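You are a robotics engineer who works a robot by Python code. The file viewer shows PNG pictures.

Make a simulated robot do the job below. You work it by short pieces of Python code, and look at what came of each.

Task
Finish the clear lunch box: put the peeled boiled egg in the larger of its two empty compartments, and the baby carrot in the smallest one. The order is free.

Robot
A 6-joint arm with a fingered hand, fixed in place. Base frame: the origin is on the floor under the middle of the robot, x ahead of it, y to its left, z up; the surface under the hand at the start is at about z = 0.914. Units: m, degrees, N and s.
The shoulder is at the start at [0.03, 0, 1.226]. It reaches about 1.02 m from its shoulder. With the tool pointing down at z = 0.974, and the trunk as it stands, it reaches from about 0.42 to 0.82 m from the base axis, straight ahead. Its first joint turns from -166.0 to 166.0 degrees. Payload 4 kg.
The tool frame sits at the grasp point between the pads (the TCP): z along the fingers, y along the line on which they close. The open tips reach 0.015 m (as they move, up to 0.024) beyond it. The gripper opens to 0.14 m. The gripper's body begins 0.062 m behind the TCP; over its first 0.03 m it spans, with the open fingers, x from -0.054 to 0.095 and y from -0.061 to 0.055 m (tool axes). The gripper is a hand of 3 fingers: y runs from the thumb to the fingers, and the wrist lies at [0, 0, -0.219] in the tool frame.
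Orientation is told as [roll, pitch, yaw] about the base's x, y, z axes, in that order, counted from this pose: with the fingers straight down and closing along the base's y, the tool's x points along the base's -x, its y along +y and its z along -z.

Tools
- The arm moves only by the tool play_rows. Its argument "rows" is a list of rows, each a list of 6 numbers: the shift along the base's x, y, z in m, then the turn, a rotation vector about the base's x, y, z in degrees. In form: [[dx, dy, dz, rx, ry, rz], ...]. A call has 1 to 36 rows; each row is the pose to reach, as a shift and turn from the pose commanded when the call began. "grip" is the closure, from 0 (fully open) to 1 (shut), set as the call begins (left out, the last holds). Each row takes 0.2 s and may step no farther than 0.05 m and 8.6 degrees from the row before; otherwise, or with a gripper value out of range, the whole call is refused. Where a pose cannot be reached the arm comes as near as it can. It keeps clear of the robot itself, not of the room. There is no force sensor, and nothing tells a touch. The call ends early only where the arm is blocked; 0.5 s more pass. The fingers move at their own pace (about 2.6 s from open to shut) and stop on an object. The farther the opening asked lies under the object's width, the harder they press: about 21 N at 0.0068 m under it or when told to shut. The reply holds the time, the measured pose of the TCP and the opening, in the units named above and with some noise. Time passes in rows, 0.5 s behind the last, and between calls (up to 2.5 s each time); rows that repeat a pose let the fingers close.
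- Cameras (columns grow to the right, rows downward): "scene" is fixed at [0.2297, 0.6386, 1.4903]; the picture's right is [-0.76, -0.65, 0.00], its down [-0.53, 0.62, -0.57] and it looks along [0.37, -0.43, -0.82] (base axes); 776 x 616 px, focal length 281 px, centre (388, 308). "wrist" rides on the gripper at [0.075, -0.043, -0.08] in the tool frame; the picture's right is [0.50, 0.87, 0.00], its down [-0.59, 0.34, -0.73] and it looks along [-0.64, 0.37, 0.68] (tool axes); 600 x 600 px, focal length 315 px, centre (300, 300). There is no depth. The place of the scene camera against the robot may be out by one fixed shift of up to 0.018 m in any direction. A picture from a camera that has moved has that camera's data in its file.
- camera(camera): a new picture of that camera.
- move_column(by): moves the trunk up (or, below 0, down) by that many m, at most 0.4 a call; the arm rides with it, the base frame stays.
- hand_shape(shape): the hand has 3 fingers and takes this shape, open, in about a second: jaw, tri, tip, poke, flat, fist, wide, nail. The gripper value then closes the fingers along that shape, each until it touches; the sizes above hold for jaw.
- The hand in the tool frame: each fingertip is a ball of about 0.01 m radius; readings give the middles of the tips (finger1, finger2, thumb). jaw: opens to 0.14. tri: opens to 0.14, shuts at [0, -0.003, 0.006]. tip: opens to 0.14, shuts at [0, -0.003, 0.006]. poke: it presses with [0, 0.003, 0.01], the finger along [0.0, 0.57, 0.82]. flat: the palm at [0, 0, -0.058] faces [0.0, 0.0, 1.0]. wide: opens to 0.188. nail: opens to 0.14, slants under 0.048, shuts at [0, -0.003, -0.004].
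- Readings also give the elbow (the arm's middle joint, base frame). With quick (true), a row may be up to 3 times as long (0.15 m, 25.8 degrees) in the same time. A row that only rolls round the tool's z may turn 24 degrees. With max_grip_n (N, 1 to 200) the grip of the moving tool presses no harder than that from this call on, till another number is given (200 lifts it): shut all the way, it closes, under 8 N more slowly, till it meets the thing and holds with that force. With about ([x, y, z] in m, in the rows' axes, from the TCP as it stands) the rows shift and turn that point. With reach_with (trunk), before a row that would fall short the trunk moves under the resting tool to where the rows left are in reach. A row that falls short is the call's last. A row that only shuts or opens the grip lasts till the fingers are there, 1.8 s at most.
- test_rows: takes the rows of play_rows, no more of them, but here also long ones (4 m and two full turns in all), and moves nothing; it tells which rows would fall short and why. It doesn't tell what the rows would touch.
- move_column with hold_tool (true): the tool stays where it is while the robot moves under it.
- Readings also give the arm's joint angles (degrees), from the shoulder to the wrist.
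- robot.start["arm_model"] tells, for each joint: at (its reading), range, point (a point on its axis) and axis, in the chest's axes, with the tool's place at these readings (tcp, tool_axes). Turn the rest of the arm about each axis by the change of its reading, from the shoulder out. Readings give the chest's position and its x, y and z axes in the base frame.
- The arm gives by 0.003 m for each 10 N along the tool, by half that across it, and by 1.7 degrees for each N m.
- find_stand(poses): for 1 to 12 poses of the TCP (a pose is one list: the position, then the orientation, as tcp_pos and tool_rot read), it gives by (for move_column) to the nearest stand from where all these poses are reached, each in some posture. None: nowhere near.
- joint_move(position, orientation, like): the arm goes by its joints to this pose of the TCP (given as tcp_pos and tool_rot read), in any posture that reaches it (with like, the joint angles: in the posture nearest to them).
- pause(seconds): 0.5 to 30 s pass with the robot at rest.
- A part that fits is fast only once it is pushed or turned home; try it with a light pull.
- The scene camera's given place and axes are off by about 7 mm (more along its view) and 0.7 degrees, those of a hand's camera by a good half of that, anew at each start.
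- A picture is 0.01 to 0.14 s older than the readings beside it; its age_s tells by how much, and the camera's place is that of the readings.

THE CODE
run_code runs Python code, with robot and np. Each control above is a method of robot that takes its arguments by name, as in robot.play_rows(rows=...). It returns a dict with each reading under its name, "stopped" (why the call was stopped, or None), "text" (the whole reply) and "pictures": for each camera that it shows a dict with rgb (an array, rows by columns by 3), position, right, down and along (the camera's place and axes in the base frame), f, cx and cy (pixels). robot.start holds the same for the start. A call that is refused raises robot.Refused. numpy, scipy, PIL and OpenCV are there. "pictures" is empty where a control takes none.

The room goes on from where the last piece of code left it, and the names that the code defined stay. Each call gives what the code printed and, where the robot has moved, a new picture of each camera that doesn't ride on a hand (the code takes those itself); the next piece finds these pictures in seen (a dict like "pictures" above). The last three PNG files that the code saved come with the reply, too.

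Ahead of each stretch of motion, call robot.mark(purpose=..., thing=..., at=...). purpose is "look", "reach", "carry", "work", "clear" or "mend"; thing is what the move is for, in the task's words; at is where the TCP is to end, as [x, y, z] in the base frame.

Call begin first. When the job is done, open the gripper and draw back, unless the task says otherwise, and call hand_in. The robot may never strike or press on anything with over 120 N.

Request:
begin()

```text
The code runs in /workdir/runs/start0.
time_s: 0.0
tcp_pos: [0.4224, 0.1696, 1.2011]
tool_rot: [0.0, 0.0, 0.1]
width: 0.1401
shape: jaw
fingertips: [[0.0706, 0.0394, 0.0066], [-0.0703, 0.0401, 0.0052], [0.0001, -0.0794, 0.0059]]
joint angles: [-23.3, 5.8, 0.0, 119.8, 0.0, 90.0, -66.7]
elbow: [0.0662, 0.0136, 1.5888]
trunk travel left (down, up): [-0.225, 0.365]
chest position: [0.0005, -0.0001, 1.2262]
chest axes: [[1.0, 0.0004, -0.0002], [-0.0004, 1.0, -0.0001], [0.0002, 0.0001, 1.0]]
at 0 s; pictures: scene
```

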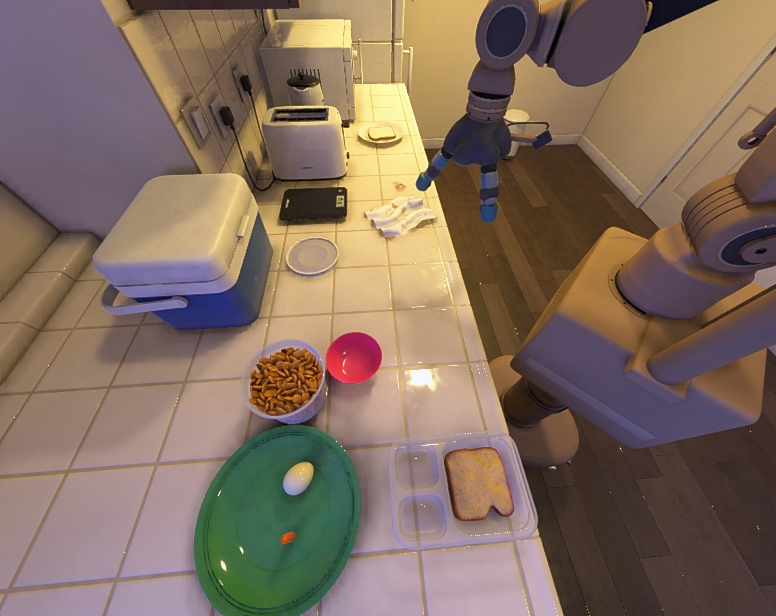

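```python
from PIL import Image
import numpy as np
print(robot.start.keys())
for k,v in robot.start.items():
    if k!='pictures': print(k,v)
sc=robot.start['pictures']['scene']
print({k:v for k,v in sc.items() if k!='rgb'})
im=Image.fromarray(sc['rgb'])
im.crop((180,400,560,616)).resize((1520,864),Image.LANCZOS).save('a.png')
r=robot.camera(camera='wrist')
w0=r['pictures']['wrist']
print({k:v for k,v in w0.items() if k!='rgb'})
Image.fromarray(w0['rgb']).resize((1200,1200),Image.LANCZOS).save('b.png')
```

```text
dict_keys(['stopped', 'text', 'time_s', 'tcp_pos', 'tool_rot', 'width', 'shape', 'fingertips', 'joint angles', 'elbow', 'trunk travel left (down, up)', 'chest position', 'chest axes', 'pictures', 'arm_model'])
stopped None
text time_s: 0.0
tcp_pos: [0.4224, 0.1696, 1.2011]
tool_rot: [0.0, 0.0, 0.1]
width: 0.1401
shape: jaw
fingertips: [[0.0706, 0.0394, 0.0066], [-0.0703, 0.0401, 0.0052], [0.0001, -0.0794, 0.0059]]
joint angles: [-23.3, 5.8, 0.0, 119.8, 0.0, 90.0, -66.7]
elbow: [0.0662, 0.0136, 1.5888]
trunk travel left (down, up): [-0.225, 0.365]
chest position: [0.0005, -0.0001, 1.2262]
chest axes: [[1.0, 0.0004, -0.0002], [-0.0004, 1.0, -0.0001], [0.0002, 0.0001, 1.0]]
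time_s 0.0
tcp_pos [0.4224, 0.1696, 1.2011]
tool_rot [0.0, 0.0, 0.1]
width 0.1401
shape jaw
fingertips [[0.0706, 0.0394, 0.0066], [-0.0703, 0.0401, 0.0052], [0.0001, -0.0794, 0.0059]]
joint angles [-23.3, 5.8, 0.0, 119.8, 0.0, 90.0, -66.7]
elbow [0.0662, 0.0136, 1.5888]
trunk travel left (down, up) [-0.225, 0.365]
chest position [0.0005, -0.0001, 1.2262]
chest axes [[1.0, 0.0004, -0.0002], [-0.0004, 1.0, -0.0001], [0.0002, 0.0001, 1.0]]
arm_model {'at': [-23.33, 5.77, 0.0, 119.75, -0.01, 90.0, -66.69], 'range': [[-164.0, 164.0], [-52.0, 84.0], [0.0, 0.0], [28.0, 167.0], [-164.0, 164.0], [-115.0, 115.0], [-172.0, 172.0]], 'point': [[0.0298, -0.0001, -0.1654], [0.0298, -0.0001, 0.0003], [0.0399, 0.0042, 0.1089], [0.0633, 0.0143, 0.3624], [0.3312, 0.1299, 0.1957], [0.423, 0.1695, 0.1958], [0.423, 0.1695, 0.1308]], 'axis': [[0.0002, 0.0001, -1.0], [0.0, 0.0, 0.0], [0.0, 0.0, 0.0], [0.0, 0.0, 0.0], [0.9182, 0.3961, 0.0002], [-0.3961, 0.9182, 0.0], [0.0002, 0.0, -1.0]], 'slides': [False, False, False, False, False, False, False], 'tcp': [0.4231, 0.1695, -0.0233], 'tool_axes': [[-1.0, -0.0004, -0.0002], [-0.0003, 1.0, 0.0], [0.0002, 0.0, -1.0]]}
{'position': array([0.2297, 0.6386, 1.4903]), 'right': array([-0.7595, -0.6505,  0.    ]), 'down': array([-0.5339,  0.6234, -0.5712]), 'along': array([ 0.3715, -0.4338, -0.8208]), 'f': 281.2, 'cx': 388.0, 'cy': 308.0, 'age_s': 0.094}
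{'position': array([0.3489, 0.1268, 1.2812]), 'right': array([-5.011e-01,  8.654e-01,  1.000e-04]), 'down': array([0.5881, 0.3406, 0.7336]), 'along': array([ 0.6348,  0.3677, -0.6796]), 'f': 315.2, 'cx': 300.0, 'cy': 300.0, 'age_s': 0.106}
at 0 s; pictures: a.png, b.png
```

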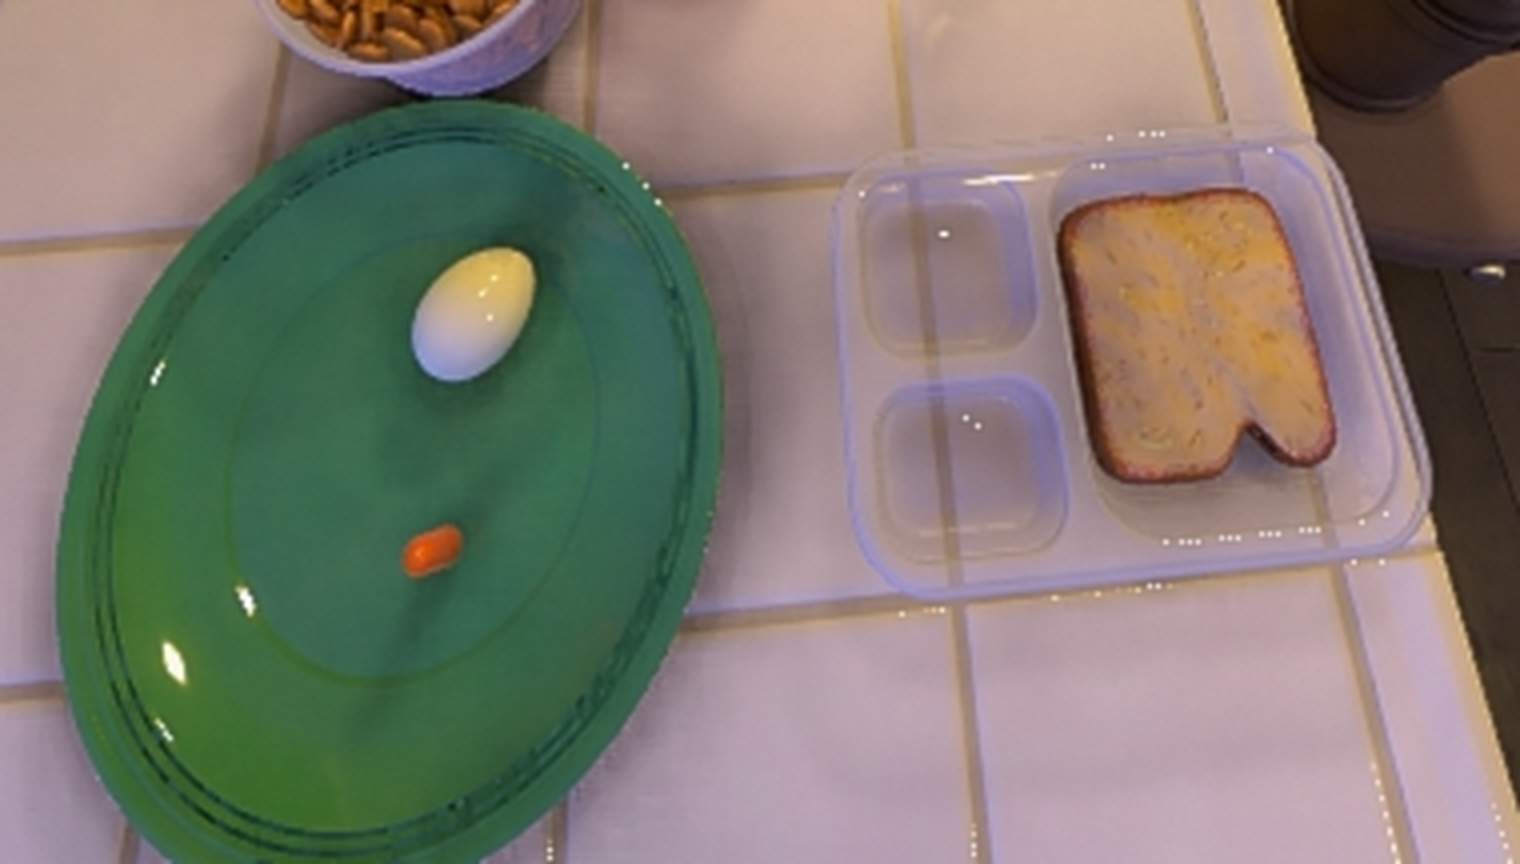

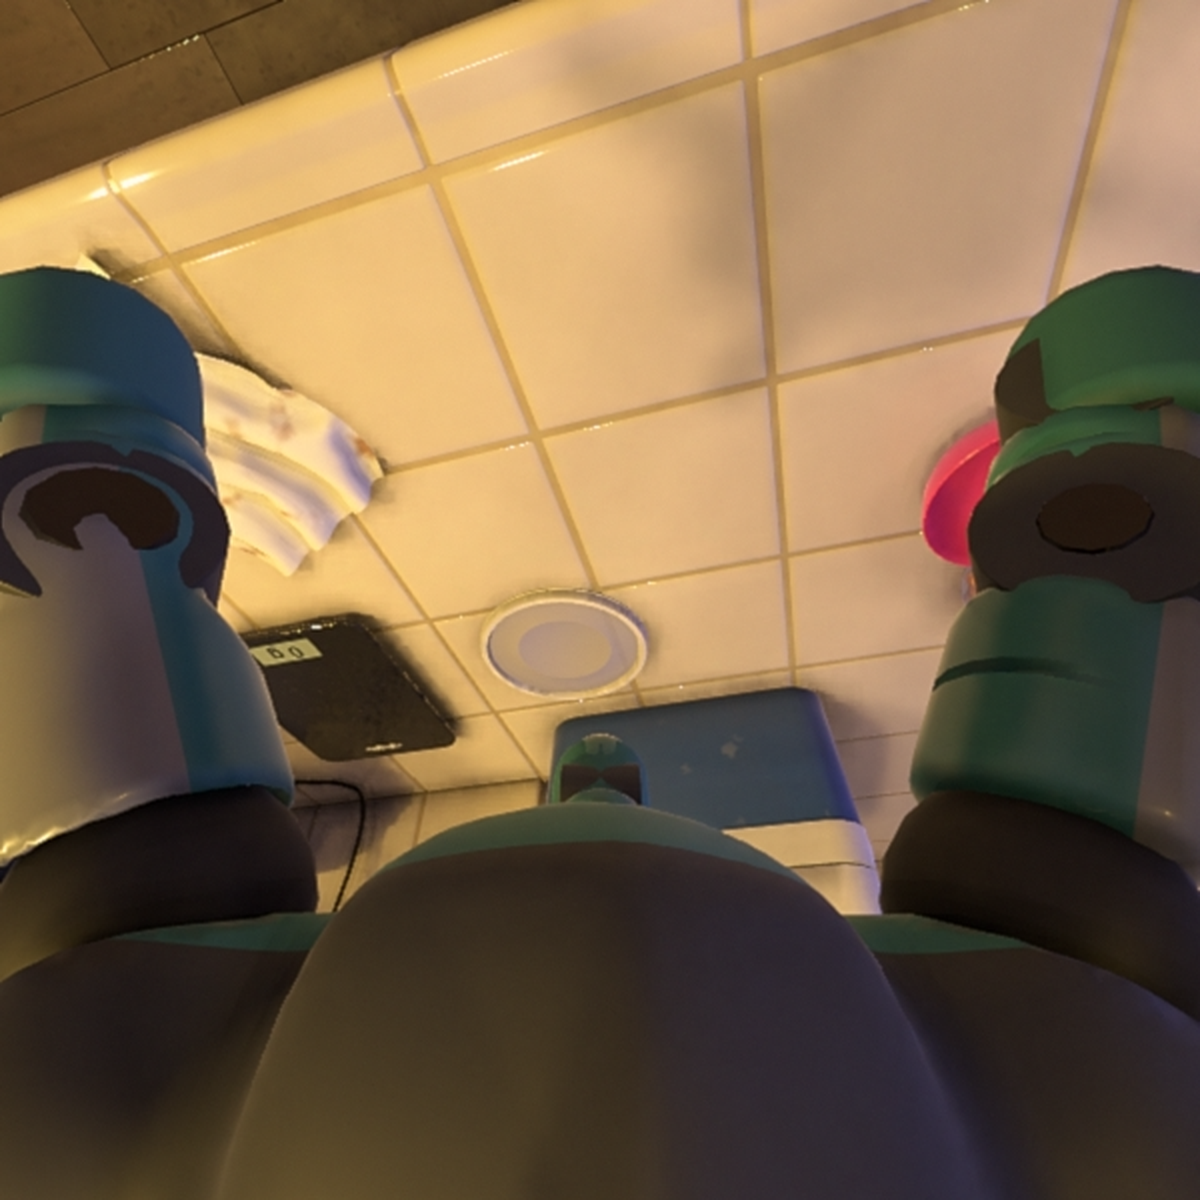

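```python
import cv2
from PIL import ImageDraw
def ray(c,u,v):
    d=np.array(c['along'])+np.array(c['right'])*(u-c['cx'])/c['f']+np.array(c['down'])*(v-c['cy'])/c['f']
    return d/np.linalg.norm(d)
def hit(c,u,v,z):
    d=ray(c,u,v);p=np.array(c['position']);return p+d*(z-p[2])/d[2]
def proj(c,P):
    P=np.asarray(P,float)-c['position']
    z=P@c['along']
    return np.stack([c['cx']+c['f']*(P@c['right'])/z,c['cy']+c['f']*(P@c['down'])/z],-1)
def ortho(c,z,x0,x1,y0,y1,res=0.0005,grid=0.05,name=None,rgb=None):
    # picture: up = +x, left = +y
    xs=np.arange(x1,x0,-res);ys=np.arange(y1,y0,-res)
    X,Y=np.meshgrid(xs,ys,indexing='ij')
    P=np.stack([X,Y,np.full_like(X,z)],-1)
    uv=proj(c,P).astype(np.float32)
    o=cv2.remap(c['rgb'] if rgb is None else rgb,uv[...,0],uv[...,1],cv2.INTER_CUBIC)
    I=Image.fromarray(o);D=ImageDraw.Draw(I)
    if grid:
        for x in np.arange(np.ceil(x0/grid)*grid,x1,grid):
            r=(x1-x)/res;D.line([(0,r),(15,r)],fill=(255,255,0));D.text((16,r-5),'%.2f'%x,fill=(255,255,0))
            for y in np.arange(np.ceil(y0/grid)*grid,y1,grid):
                cc=(y1-y)/res;D.line([(cc-3,r),(cc+3,r)],fill=(0,255,255));D.line([(cc,r-3),(cc,r+3)],fill=(0,255,255))
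        for y in np.arange(np.ceil(y0/grid)*grid,y1,grid):
            cc=(y1-y)/res;D.line([(cc,0),(cc,15)],fill=(255,255,0));D.text((cc-10,16),'%.2f'%y,fill=(255,255,0))
    if name:I.save(name)
    return I
# average a number of scene pictures
ims=[robot.camera(camera='scene')['pictures']['scene']['rgb'].astype(float) for i in range(8)]
scavg=np.clip(np.mean(ims,0),0,255).astype(np.uint8)
sc2=dict(sc);sc2['rgb']=scavg
for n,(u,v,z) in dict(egg=(298.5,478.5,0.945),carrot=(288.3,537.8,0.93),c1=(417,466,0.95),c2=(422,517,0.95)).items():
    print(n,hit(sc,u,v,z))
ortho(sc2,0.914,0.1,0.8,0.2,0.95,res=0.0006,name='a.png')
ortho(sc2,0.95,0.12,0.42,0.4,0.72,res=0.0003,name='b.png')
```

```text
egg [0.36496407 0.70925486 0.945     ]
carrot [0.31867703 0.77188142 0.93      ]
c1 [0.22647579 0.5673273  0.95      ]
c2 [0.17887406 0.61729138 0.95      ]
at 0 s; pictures: a.png, b.png
```

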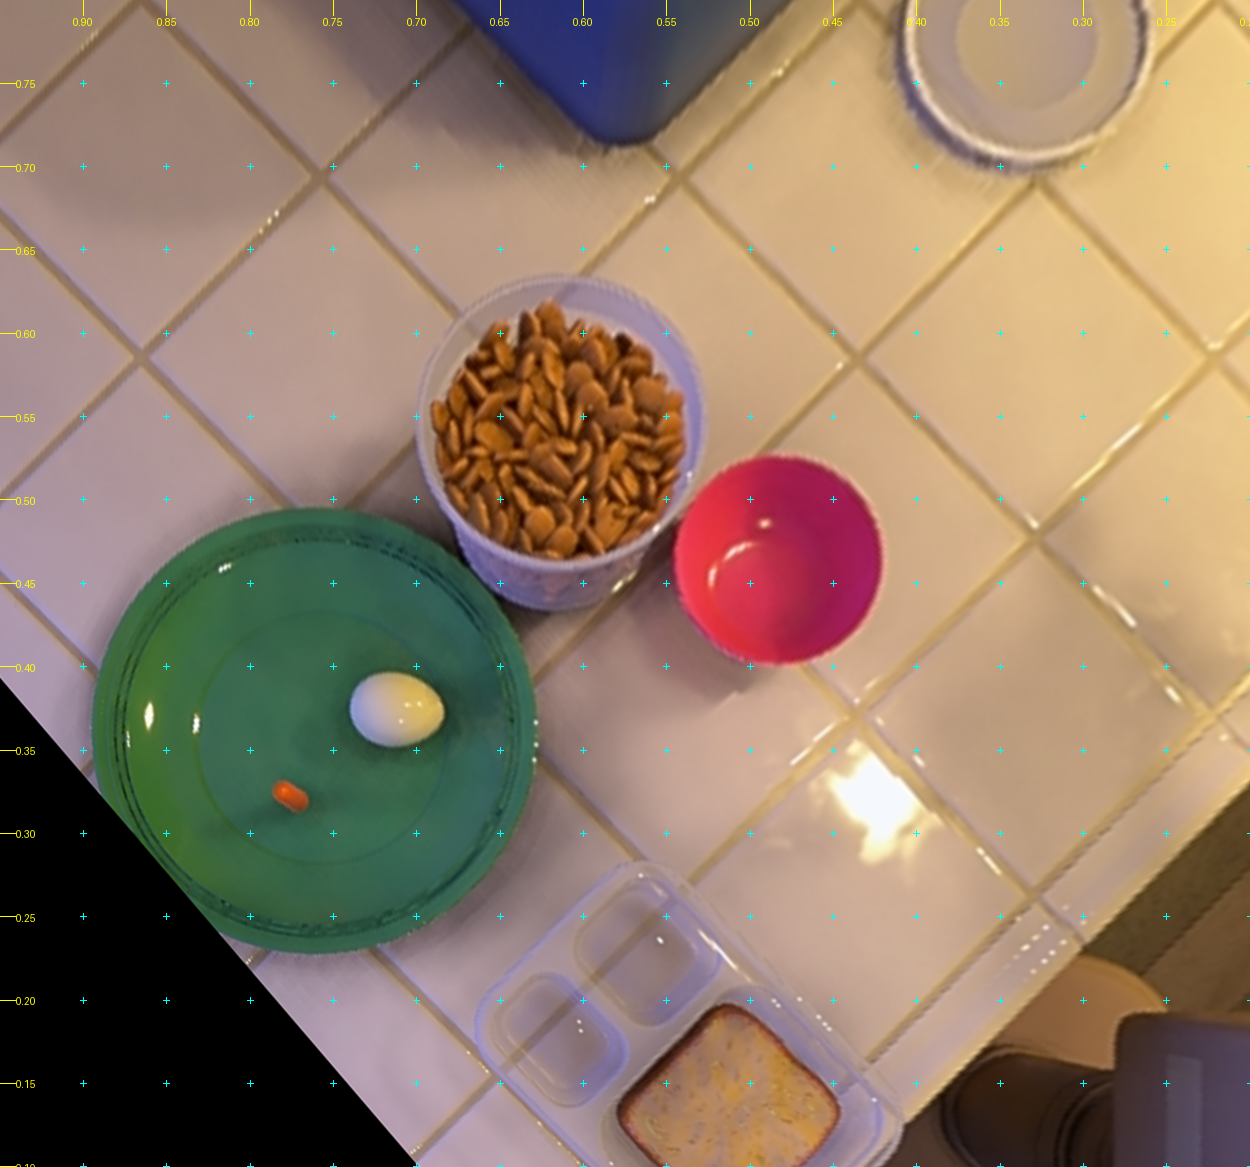

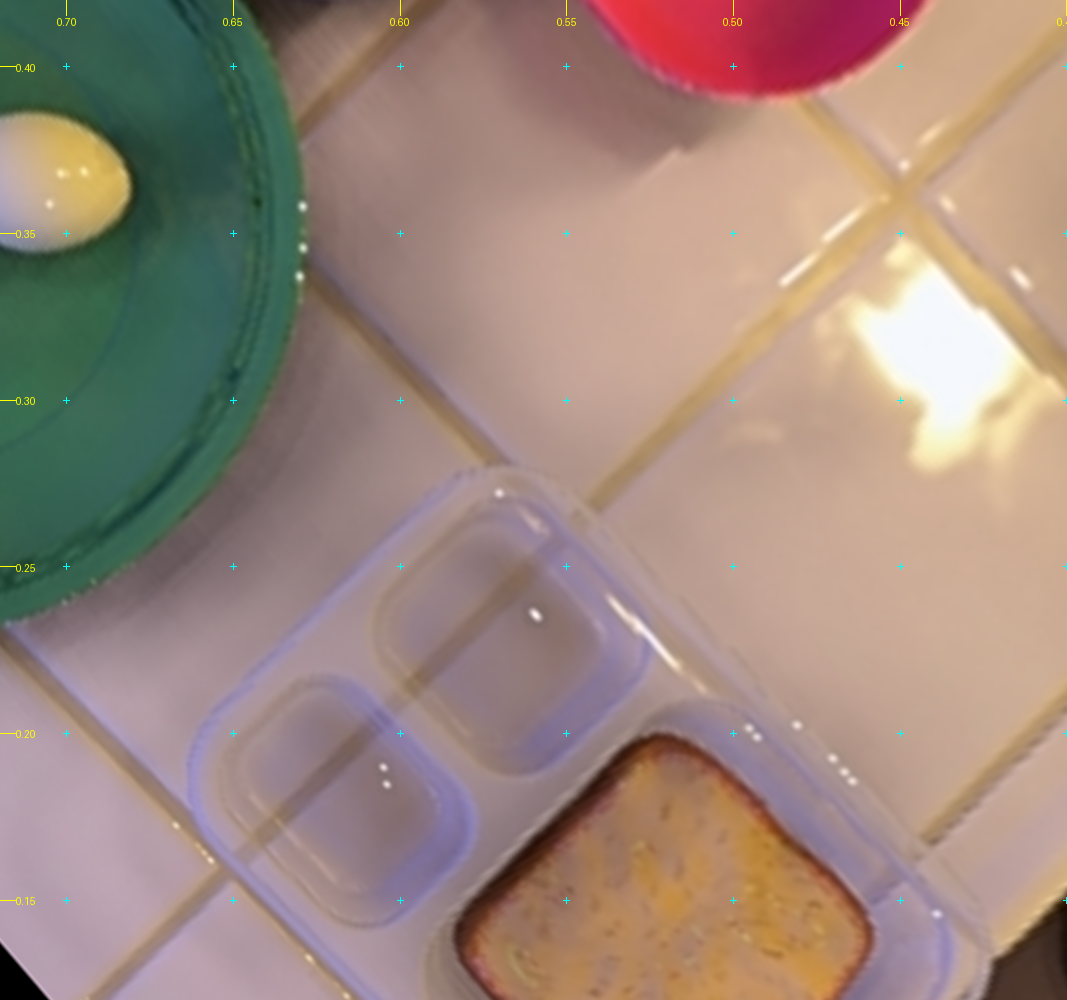

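```python
def ortho2(c,z,ctr,ang,w,h,res=0.0002,name=None,tick=0.01,enh=False):
    # picture: up = direction ang (deg) in the base, left = +90 from it
    a=np.radians(ang);e1=np.array([np.cos(a),np.sin(a),0]);e2=np.array([-np.sin(a),np.cos(a),0])
    us=np.arange(h/2,-h/2,-res);vs=np.arange(w/2,-w/2,-res)
    U,V=np.meshgrid(us,vs,indexing='ij')
    P=np.array([ctr[0],ctr[1],z])+U[...,None]*e1+V[...,None]*e2
    uv=proj(c,P).astype(np.float32)
    o=cv2.remap(c['rgb'],uv[...,0],uv[...,1],cv2.INTER_CUBIC)
    if enh:
        f=o.astype(np.float32);b=cv2.GaussianBlur(f,(0,0),0.008/res)
        o=np.clip(b+(f-b)*3,0,255).astype(np.uint8)
    I=Image.fromarray(o);D=ImageDraw.Draw(I)
    for u in np.arange(-np.floor(h/2/tick)*tick,h/2,tick):
        r=(h/2-u)/res;D.text((2,r-5),'%d'%round(u*1000),fill=(255,255,0))
        for v in np.arange(-np.floor(w/2/tick)*tick,w/2,tick):
            cc=(w/2-v)/res;D.ellipse([cc-1,r-1,cc+1,r+1],fill=(0,255,255))
    for v in np.arange(-np.floor(w/2/tick)*tick,w/2,tick):
        cc=(w/2-v)/res;D.text((cc-8,2),'%d'%round(v*1000),fill=(255,255,0))
    if name:I.save(name)
    return I
ortho2(sc2,0.955,(0.17,0.56),45,0.2,0.24,name='a.png',enh=True)
ims=[robot.camera(camera='wrist')['pictures']['wrist'] for i in range(6)]
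w0=dict(ims[0]);w0['rgb']=np.mean([i['rgb'] for i in ims],0).astype(np.uint8)
for k in ['position','right','down','along']: w0[k]=np.mean([i[k] for i in ims],0)
ortho(w0,0.914,0.2,0.85,-0.05,0.65,res=0.0006,name='b.png')
ortho(sc2,0.914,0.2,0.85,-0.05,0.65,res=0.0006,name='c.png')
```

```text
at 0 s; pictures: a.png, b.png, c.png
```

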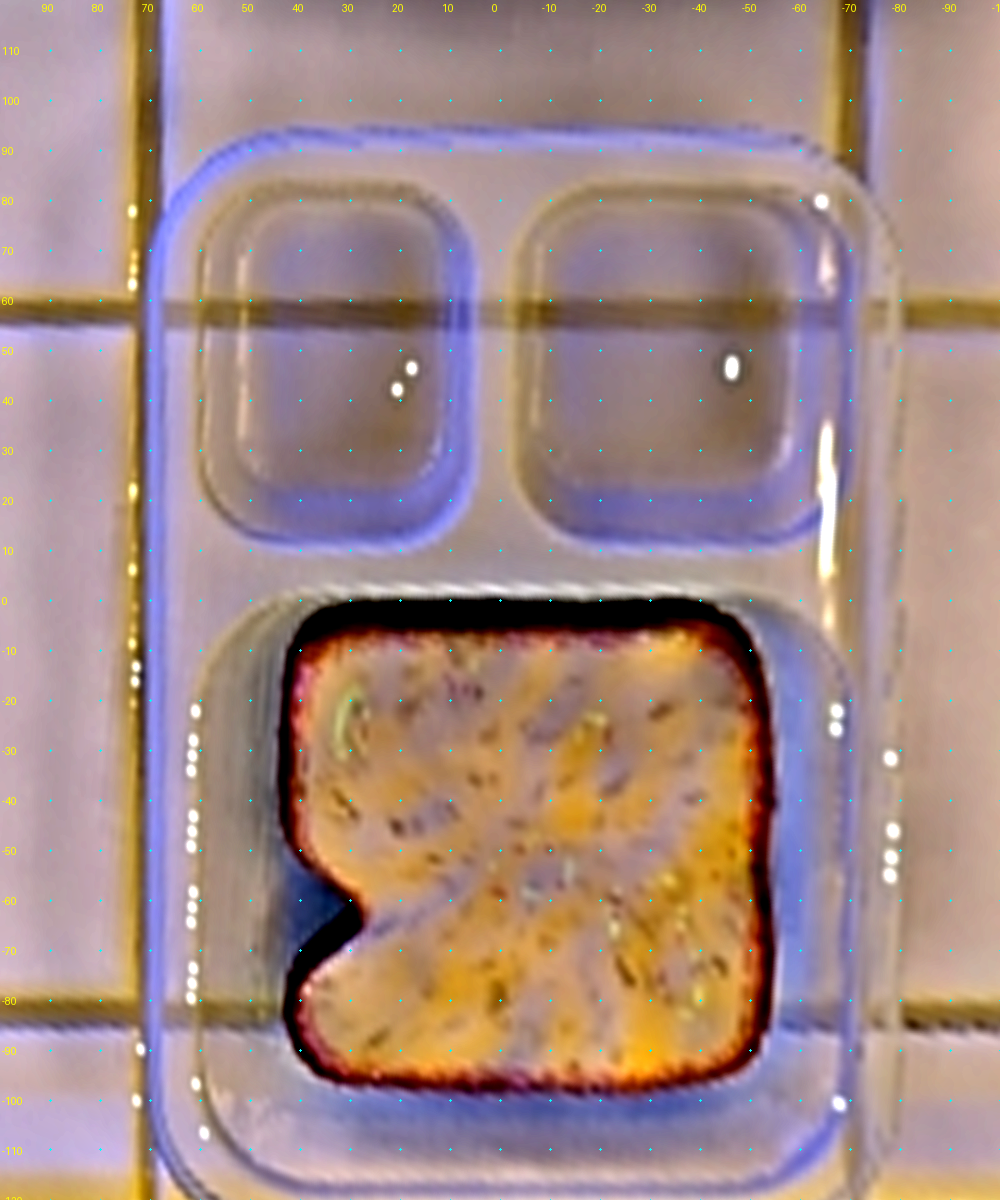

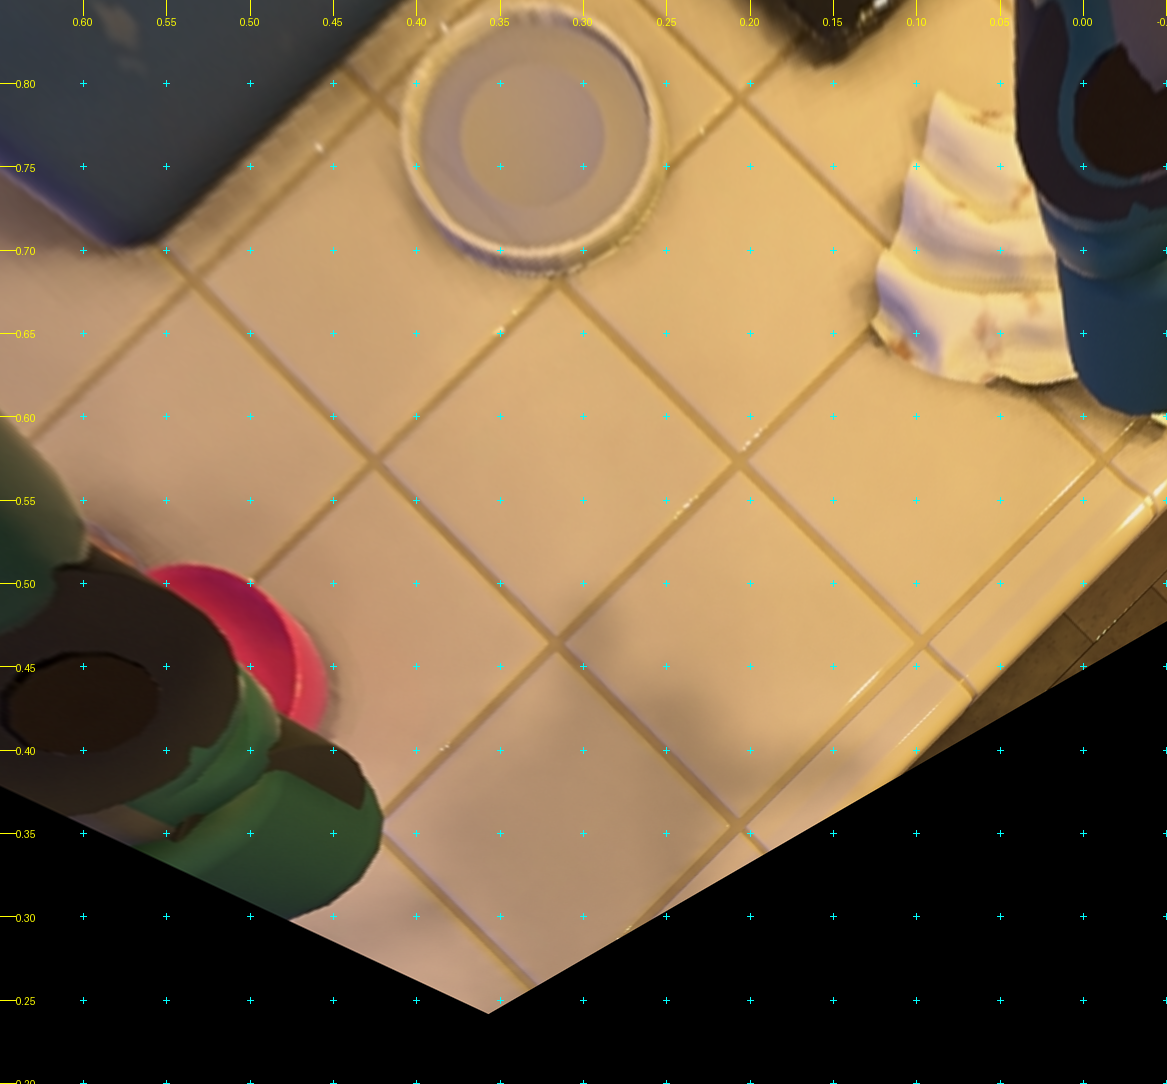

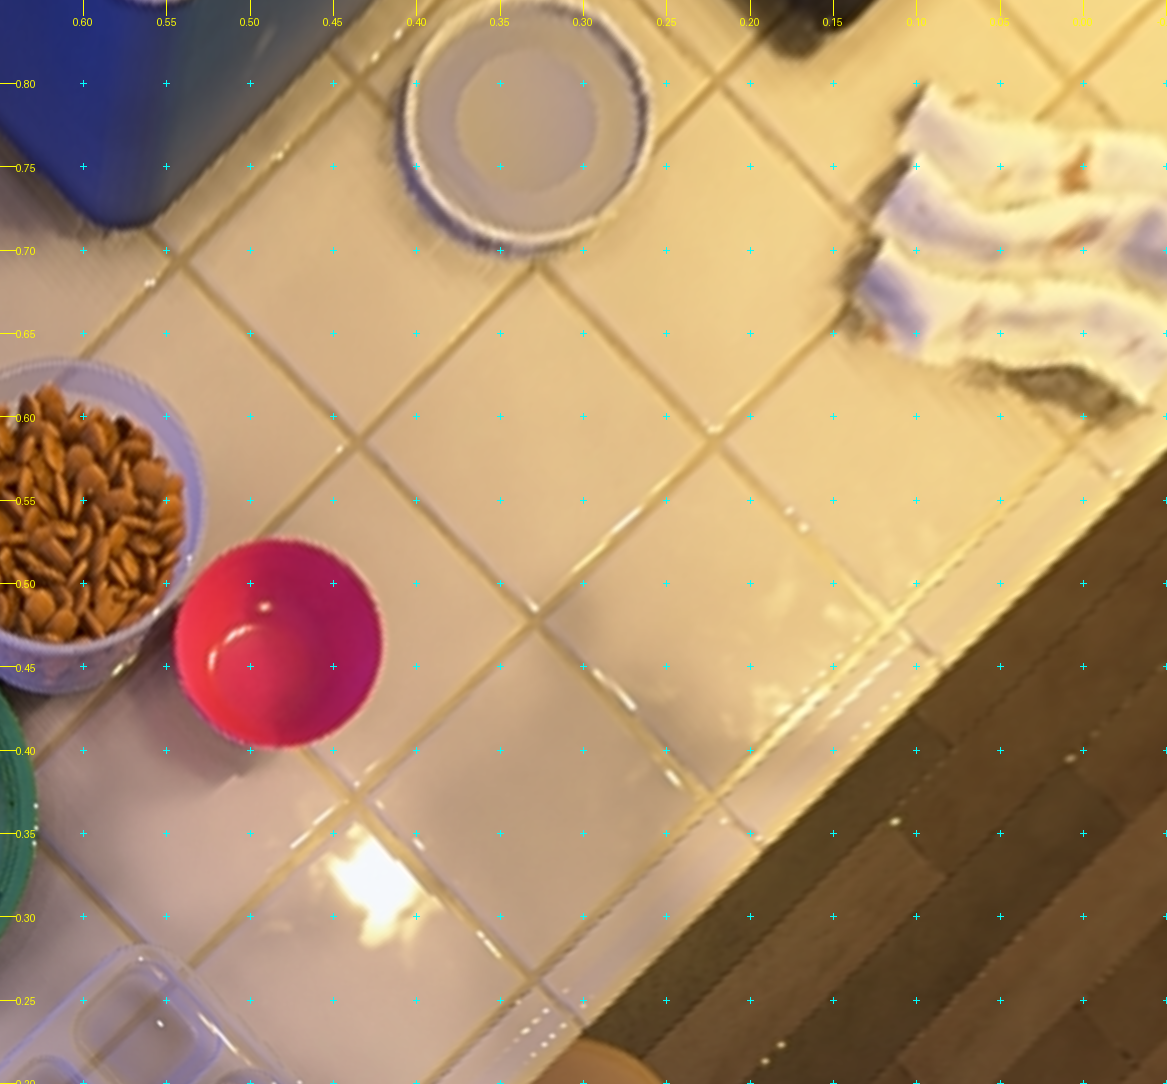

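```python
from scipy.spatial.transform import Rotation as Rot
def state():
    return robot.camera(camera='wrist')
s=state();print(s['text'])
p0=np.array(s['tcp_pos'])
for name,P,yaw in [('egg',(0.352,0.70,0.938),0),('egg',(0.352,0.70,0.938),90),('carrot',(0.306,0.762,0.932),60),('carrot',(0.306,0.762,0.932),-30),('c1',(0.213,0.553,0.97),45),('c2',(0.165,0.603,0.96),45)]:
    d=np.array(P)-p0
    try:
        t=robot.test_rows(rows=[list(d)+[0,0,yaw]])
        print(name,yaw,t['text'])
    except Exception as e: print(name,e)
    try:
        print(robot.find_stand(poses=[list(P)+[0,0,yaw]])['text'])
    except Exception as e: print(name,e)
Image.fromarray(scavg).crop((400,0,660,260)).resize((1040,1040),Image.LANCZOS).save('a.png')
```

```text
taken
Traceback (most recent call last):
  File "code4", line 6, in <module>
    p0=np.array(s['tcp_pos'])
                ~^^^^^^^^^^^
KeyError: 'tcp_pos'
at 0 s; pictures: none, as the robot has not moved
```

```python
print(s.keys())
p0=np.array(robot.start['tcp_pos'])
for name,P,yaw in [('egg',(0.352,0.70,0.938),0),('egg',(0.352,0.70,0.938),90),('carrot',(0.306,0.762,0.932),60),('carrot',(0.306,0.762,0.932),-30),('c1',(0.213,0.553,0.97),45),('c2',(0.165,0.603,0.96),45)]:
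    d=np.array(P)-p0
    try:
        t=robot.test_rows(rows=[[float(x) for x in d]+[0,0,yaw]])
        print(name,yaw,t['text'])
    except Exception as e: print(name,e)
    try:
        print(robot.find_stand(poses=[list(P)+[0,0,yaw]])['text'])
    except Exception as e: print(name,e)
Image.fromarray(scavg).crop((400,0,660,260)).resize((1040,1040),Image.LANCZOS).save('a.png')
```

```text
dict_keys(['stopped', 'text', 'taken', 'pictures'])
egg 0 every row is in reach
fingertips at the last pose, as now bent (base frame): [[0.283, 0.74, 0.933], [0.423, 0.74, 0.933], [0.353, 0.62, 0.933]]
by: None
egg 90 every row is in reach
fingertips at the last pose, as now bent (base frame): [[0.313, 0.63, 0.933], [0.313, 0.77, 0.933], [0.433, 0.7, 0.933]]
by: None
carrot 60 would fall short: row 1 (row 1: joint 2 at its end (1 is at the shoulder); short by 0.033 m and 3.0 degrees; no clear posture reaches the last pose from here; it does with the tool turned by [29.0, 8.0, 0.0] degrees about the base axes; with reach_with the robot looks for a place from which the rows are in reach)
fingertips at the last pose, as now bent (base frame): [[0.237, 0.721, 0.927], [0.307, 0.843, 0.927], [0.376, 0.722, 0.927]]
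by: None
carrot -30 would fall short: row 1 (row 1: joint 2 at its end (1 is at the shoulder); short by 0.033 m and 2.0 degrees; no clear posture reaches the last pose from here; it does with the tool turned by [29.0, 8.0, 0.0] degrees about the base axes; with reach_with the robot looks for a place from which the rows are in reach)
fingertips at the last pose, as now bent (base frame): [[0.266, 0.832, 0.927], [0.387, 0.762, 0.927], [0.267, 0.693, 0.927]]
by: None
c1 45 every row is in reach
fingertips at the last pose, as now bent (base frame): [[0.136, 0.532, 0.965], [0.235, 0.631, 0.965], [0.27, 0.496, 0.965]]
by: 0.0
c2 45 would fall short: row 1 (row 1: the arm would meet the robot's body; short by 0.307 m and 24.0 degrees; another posture of the arm reaches the last pose; with reach_with the robot looks for a place from which the rows are in reach)
fingertips at the last pose, as now bent (base frame): [[0.088, 0.582, 0.955], [0.187, 0.681, 0.955], [0.222, 0.546, 0.955]]
by: 0.0
at 0 s; pictures: scene, a.png
```

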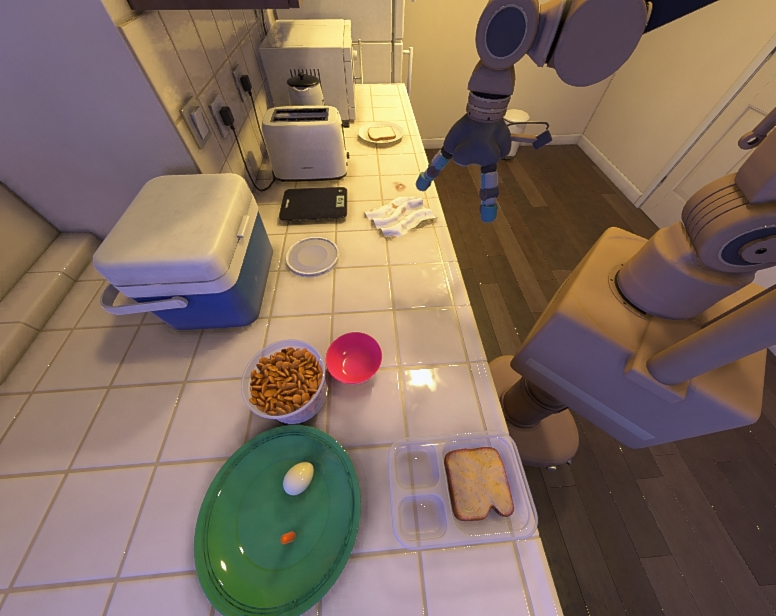

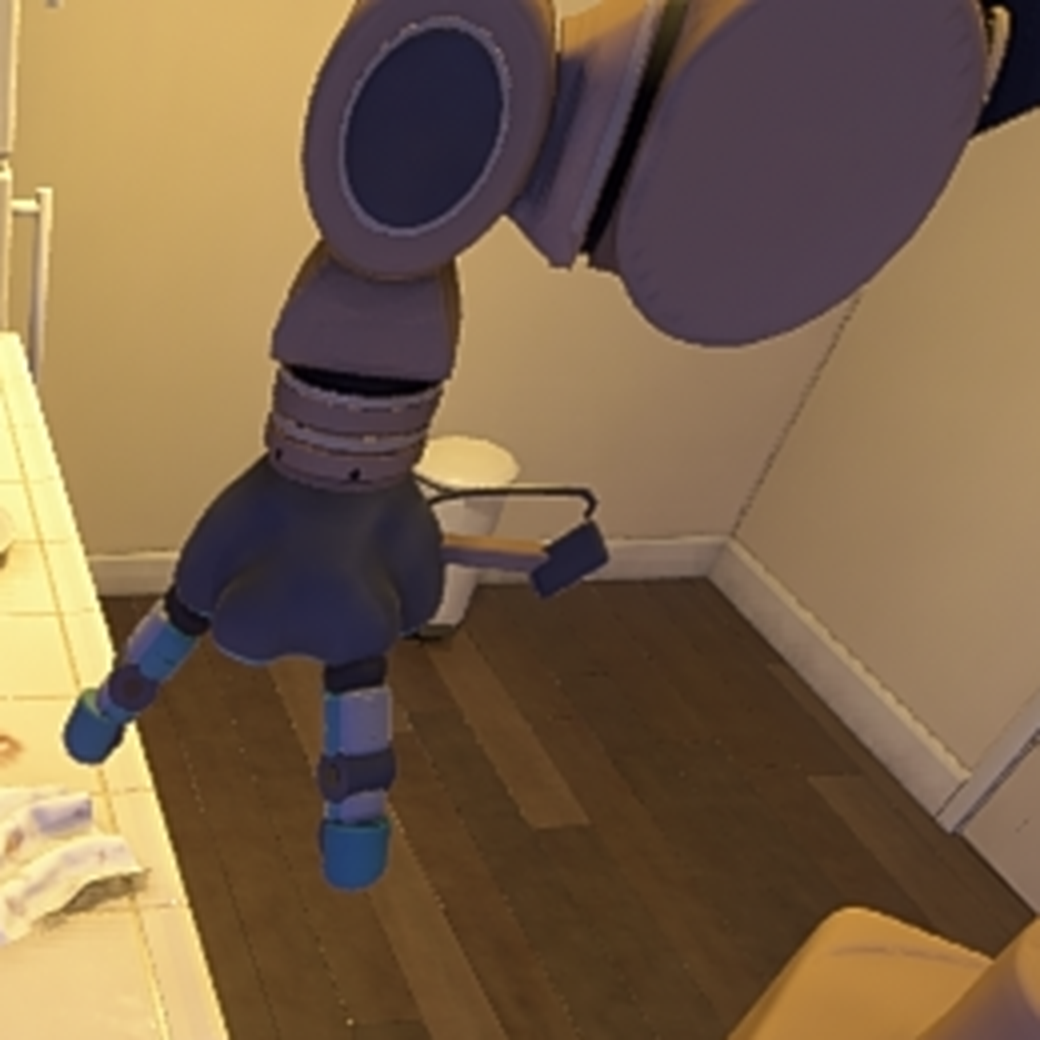

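```python
def Rtool(yaw,lean=0,az=70):
    # rotation from the reference pose: yaw about z, then lean the fingers outward toward azimuth az
    a=np.radians(az);ax=np.array([np.sin(a),-np.cos(a),0])
    return Rot.from_rotvec(ax*np.radians(lean))*Rot.from_euler('z',yaw,degrees=True)
print(Rtool(0,10).apply([0,0,-1]))
R0=Rot.from_euler('xyz',robot.start['tool_rot'],degrees=True)
def row(P,R,p0,R0):
    return [float(x) for x in np.array(P)-p0]+[float(x) for x in (R*R0.inv()).as_rotvec(degrees=True)]
for dz in [0,0.04,0.08,0.11,0.14]:
    for lean in [0,4,7,10]:
        rows=[row((0.5,0.5,1.1),Rtool(30),p0,R0),row((0.306,0.762,0.932+dz),Rtool(60,lean),p0,R0)]
        t=robot.test_rows(rows=rows)['text']
        print(dz,lean,t[:130].replace('\n',' '))
for lean in [0,4,7,10,14,18]:
    e=Rtool(60,lean).as_euler('xyz',degrees=True)
    print(lean,robot.find_stand(poses=[[0.306,0.762,0.932]+[float(x) for x in e]])['text'])
```

```text
[ 0.05939117  0.16317591 -0.98480775]
0 0 would fall short: row 2 (row 2: joint 2 at its end (1 is at the shoulder); short by 0.047 m and 4.0 degrees; no clear posture reac
0 4 would fall short: row 2 (row 2: joint 2 at its end (1 is at the shoulder); short by 0.024 m and 2.0 degrees; the last pose is in r
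0 7 would fall short: row 2 (row 2: joint 2 at its end (1 is at the shoulder); short by 0.008 m and 1.0 degrees; the last pose is in r
0 10 every row is in reach fingertips at the last pose, as now bent (base frame): [[0.238, 0.723, 0.916], [0.307, 0.843, 0.94], [0.377,
0.04 0 would fall short: row 2 (row 2: joint 2 at its end (1 is at the shoulder); short by 0.033 m and 3.0 degrees; no clear posture reac
0.04 4 would fall short: row 2 (row 2: joint 2 at its end (1 is at the shoulder); short by 0.008 m and 1.0 degrees; the last pose is in r
0.04 7 every row is in reach fingertips at the last pose, as now bent (base frame): [[0.238, 0.723, 0.959], [0.307, 0.843, 0.976], [0.376
0.04 10 every row is in reach fingertips at the last pose, as now bent (base frame): [[0.238, 0.723, 0.956], [0.307, 0.843, 0.98], [0.377,
0.08 0 would fall short: row 2 (row 2: joint 2 at its end (1 is at the shoulder); short by 0.021 m and 2.0 degrees; no clear posture reac
0.08 4 every row is in reach fingertips at the last pose, as now bent (base frame): [[0.237, 0.722, 1.003], [0.307, 0.843, 1.012], [0.376
0.08 7 every row is in reach fingertips at the last pose, as now bent (base frame): [[0.238, 0.723, 0.999], [0.307, 0.843, 1.016], [0.376
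0.08 10 every row is in reach fingertips at the last pose, as now bent (base frame): [[0.238, 0.723, 0.996], [0.307, 0.843, 1.02], [0.377,
0.11 0 would fall short: row 2 (row 2: joint 2 at its end (1 is at the shoulder); short by 0.019 m and 2.0 degrees; no clear posture reac
0.11 4 every row is in reach fingertips at the last pose, as now bent (base frame): [[0.237, 0.722, 1.033], [0.307, 0.843, 1.042], [0.376
0.11 7 every row is in reach fingertips at the last pose, as now bent (base frame): [[0.238, 0.723, 1.029], [0.307, 0.843, 1.046], [0.376
0.11 10 every row is in reach fingertips at the last pose, as now bent (base frame): [[0.238, 0.723, 1.026], [0.307, 0.843, 1.05], [0.377,
0.14 0 would fall short: row 2 (row 2: joint 2 at its end (1 is at the shoulder); short by 0.021 m and 2.0 degrees; no clear posture reac
0.14 4 every row is in reach fingertips at the last pose, as now bent (base frame): [[0.237, 0.722, 1.063], [0.307, 0.843, 1.072], [0.376
0.14 7 every row is in reach fingertips at the last pose, as now bent (base frame): [[0.238, 0.723, 1.059], [0.307, 0.843, 1.076], [0.376
0.14 10 every row is in reach fingertips at the last pose, as now bent (base frame): [[0.238, 0.723, 1.056], [0.307, 0.843, 1.08], [0.377,
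0 by: None
4 by: None
7 by: None
10 by: None
14 by: -0.1
18 by: 0.0
at 0 s; pictures: scene
```

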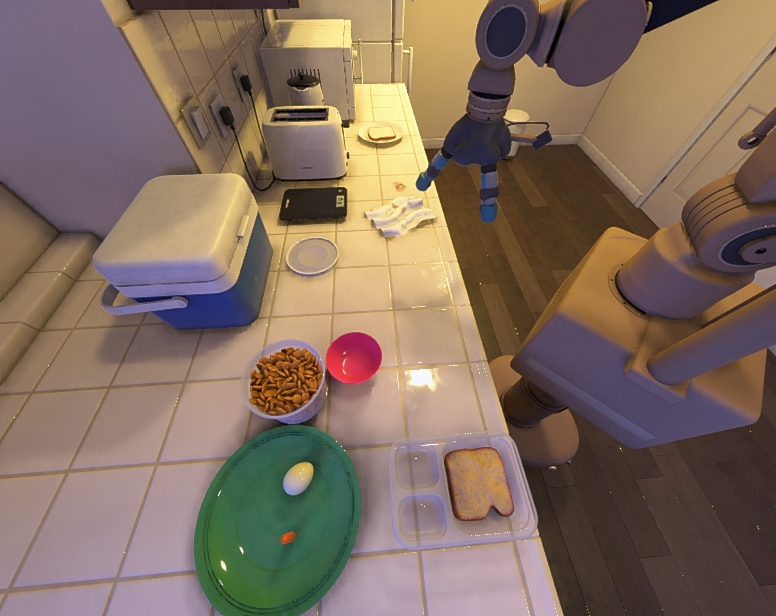

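```python
Image.fromarray(scavg).crop((460,160,776,500)).resize((1264,1360),Image.LANCZOS).save('a.png')
for z in [0.8,0.9,0.95,1.0,1.05,1.1]:
    print(z,[np.round(hit(sc,u,v,z)[:2],3).tolist() for u,v in [(608,227),(511,364),(530,352),(633,449),(660,290)]])
```

```text
0.8 [[0.157, -0.542], [0.18, 0.2], [0.157, 0.134], [-0.118, 0.21], [-0.06, -0.332]]
0.9 [[0.168, -0.371], [0.187, 0.263], [0.168, 0.207], [-0.068, 0.272], [-0.018, -0.192]]
0.95 [[0.173, -0.285], [0.191, 0.295], [0.173, 0.244], [-0.043, 0.303], [0.003, -0.121]]
1.0 [[0.178, -0.2], [0.195, 0.327], [0.178, 0.281], [-0.017, 0.334], [0.024, -0.051]]
1.05 [[0.183, -0.114], [0.198, 0.359], [0.183, 0.317], [0.008, 0.365], [0.045, 0.019]]
1.1 [[0.189, -0.029], [0.202, 0.39], [0.189, 0.354], [0.033, 0.396], [0.066, 0.09]]
at 0 s; pictures: a.png
```

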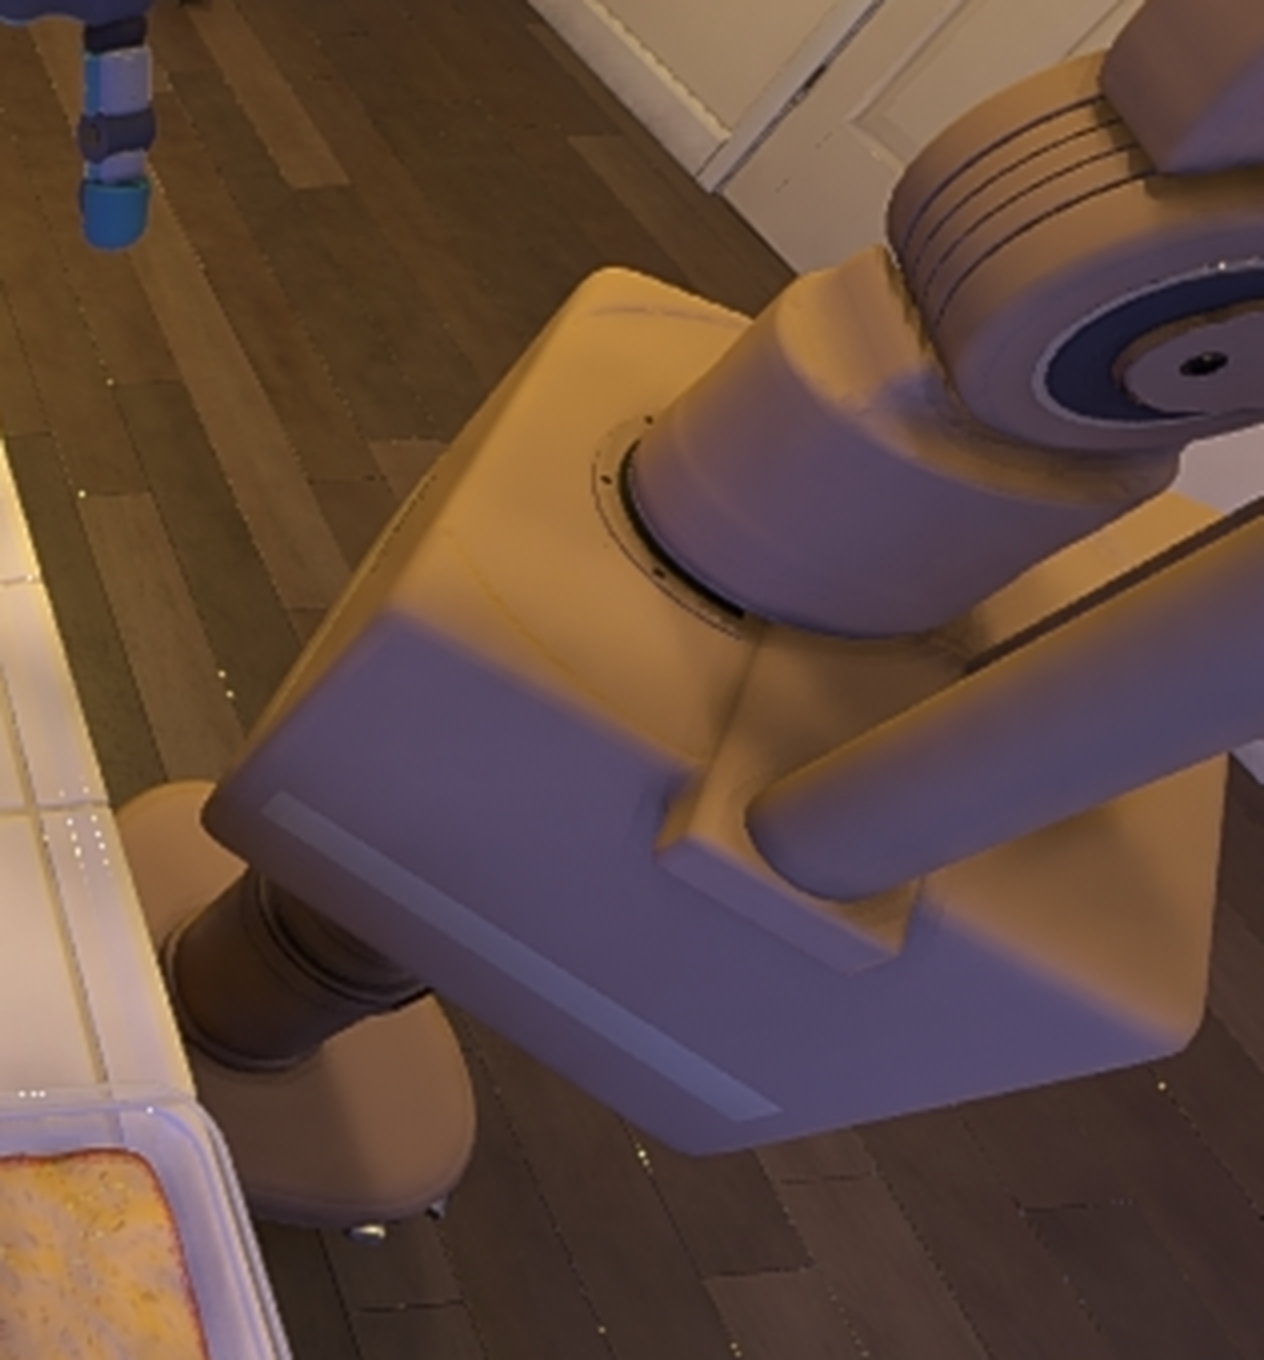

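```python
from scipy.spatial.transform import Slerp
from scipy.interpolate import CubicSpline, PchipInterpolator
def plan(pts,Rs,step=0.04,dang=7.0,ease=True,nmin=2):
    pts=np.array(pts,float)
    seg=np.linalg.norm(np.diff(pts,axis=0),axis=1)
    ang=np.array([(Rs[i+1]*Rs[i].inv()).magnitude()*180/np.pi for i in range(len(Rs)-1)])
    cost=np.maximum(np.maximum(seg/step,ang/dang),1e-3)
    s=np.r_[0,np.cumsum(cost)]
    f=PchipInterpolator(s,pts) if len(pts)>2 else (lambda t:pts[0]+(pts[1]-pts[0])*np.asarray(t)[...,None]/s[-1])
    sl=Slerp(s,Rot.concatenate(Rs))
    n=max(nmin,int(np.ceil(s[-1]))+(2 if ease else 0))
    w=np.ones(n)
    if ease and n>=4: w[0]=0.45;w[-1]=0.3;w[-2]=0.7
    t=np.minimum(np.cumsum(w)/w.sum()*s[-1],s[-1])
    return f(t),sl(t)
def rows_of(P,R,p0,R0):
    return [row(P[i],R[i],p0,R0) for i in range(len(P))]
def chk(rows):
    a=np.array([[0]*6]+rows);d=np.diff(a,axis=0)
    return len(rows),np.linalg.norm(d[:,:3],axis=1).max().round(4),np.linalg.norm(d[:,3:],axis=1).max().round(2)
up=np.array([0,0,0.085])
for yawE in [27,57]:
  for mid in [(0.40,0.36,1.11),(0.385,0.36,1.11)]:
    pts=[p0,np.array(mid)+up,np.array((0.335,0.54,1.09))+up,np.array((0.353,0.70,1.02))+up,np.array((0.353,0.70,0.94))+up,np.array((0.353,0.70,1.02))+up,np.array((0.213,0.553,1.03))+up,np.array((0.213,0.553,0.97))+up,np.array((0.213,0.553,1.03))+up,np.array((0.306,0.762,1.0))+up,np.array((0.306,0.762,0.93))+up,np.array((0.306,0.762,1.0))+up,np.array((0.165,0.603,1.03))+up,np.array((0.165,0.603,0.95))+up]
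    Rs=[R0,Rtool(yawE/2)]+[Rtool(yawE)]*7+[Rtool(57,5)]*3+[Rtool(45)]*2
    t=robot.test_rows(rows=[row(pts[i],Rs[i],p0,R0) for i in range(1,len(pts))])
    print(yawE,mid,t['text'])
```

```text
27 (0.4, 0.36, 1.11) every row is in reach
fingertips at the last pose, as now bent (base frame): [[0.088, 0.582, 1.03], [0.187, 0.681, 1.03], [0.222, 0.546, 1.03]]
27 (0.385, 0.36, 1.11) every row is in reach
fingertips at the last pose, as now bent (base frame): [[0.088, 0.582, 1.03], [0.187, 0.681, 1.03], [0.222, 0.546, 1.03]]
57 (0.4, 0.36, 1.11) every row is in reach
fingertips at the last pose, as now bent (base frame): [[0.088, 0.582, 1.03], [0.187, 0.681, 1.03], [0.222, 0.546, 1.03]]
57 (0.385, 0.36, 1.11) every row is in reach
fingertips at the last pose, as now bent (base frame): [[0.088, 0.582, 1.03], [0.187, 0.681, 1.03], [0.222, 0.546, 1.03]]
at 0 s; pictures: scene
```

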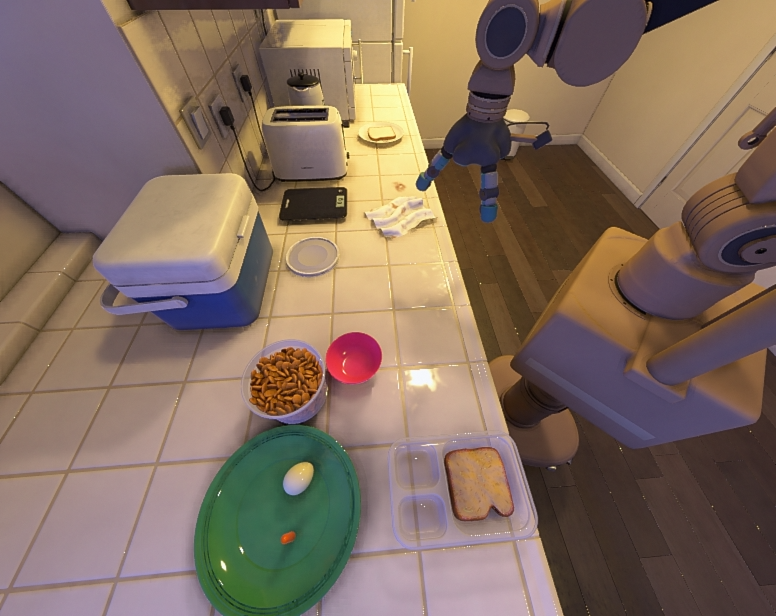

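```python
def wpic(n=5,cam='wrist'):
    ims=[robot.camera(camera=cam)['pictures'][cam] for i in range(n)]
    w=dict(ims[-1]);w['rgb']=np.mean([i['rgb'] for i in ims],0).astype(np.uint8)
    for k in ['position','right','down','along']: w[k]=np.mean([i[k] for i in ims],0)
    return w
cmd={'p':p0.copy(),'R':R0}
def go(pts,Rs,step=0.04,dang=7.0,ease=True,hold=0,**kw):
    P,R=plan([cmd['p']]+list(pts),[cmd['R']]+list(Rs),step,dang,ease)
    rows=rows_of(P,R,cmd['p'],cmd['R'])
    rows+= [rows[-1]]*hold
    print('rows',chk(rows))
    t=robot.test_rows(rows=rows)['text']
    if not t.startswith('every row'):
        print('NOT PLAYED',t);return None
    r=robot.play_rows(rows=rows,**kw)
    print(r['text'])
    if r['stopped'] is None:
        cmd['p']=np.array(P[-1]);cmd['R']=R[-1]
    else:
        print('STOPPED',r['stopped'])
    return r
robot.mark(purpose='reach',thing='peeled boiled egg',at=[0.353,0.70,0.945])
r=robot.move_column(by=-0.085);print(r['text'])
cmd['p']=p0+np.array([0,0,-0.085])
r=go([(0.385,0.35,1.11),(0.335,0.51,1.095)],[Rtool(14),Rtool(27)])
w1=wpic();s1=wpic(cam='scene');r1=r
Image.fromarray(w1['rgb']).resize((1200,1200),Image.LANCZOS).save('a.png')
```

```text
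time_s: 1.6
tcp_pos: [0.4236, 0.1692, 1.1167]
tool_rot: [0.0, 0.0, 0.1]
width: 0.1401
shape: jaw
fingertips: [[0.0706, 0.0394, 0.0066], [-0.0703, 0.0401, 0.0052], [0.0001, -0.0794, 0.0059]]
joint angles: [-23.3, 5.7, 0.0, 119.7, 0.0, 90.0, -66.8]
elbow: [0.0622, 0.0161, 1.5027]
trunk travel left (down, up): [-0.14, 0.45]
chest position: [-0.0, 0.0006, 1.1415]
chest axes: [[1.0, 0.0, -0.0002], [0.0, 1.0, -0.0001], [0.0002, 0.0001, 1.0]]
rows (11, np.float64(0.0374), np.float64(2.88))
time_s: 4.3
tcp_pos: [0.3344, 0.5094, 1.0934]
tool_rot: [-0.2, 0.2, 26.7]
width: 0.1401
shape: jaw
fingertips: [[0.0706, 0.0394, 0.0066], [-0.0703, 0.0401, 0.0052], [0.0001, -0.0794, 0.0059]]
joint angles: [-59.2, 31.2, 0.0, 114.3, -0.2, 90.2, -57.5]
elbow: [0.128, 0.1636, 1.4515]
joints allow a turn about the tool's z of: [230.0, -110.0]
trunk travel left (down, up): [-0.14, 0.45]
chest position: [-0.0, 0.0007, 1.1414]
chest axes: [[1.0, 0.0, -0.0001], [0.0, 1.0, -0.0002], [0.0001, 0.0002, 1.0]]
at 4 s; pictures: scene, a.png
```

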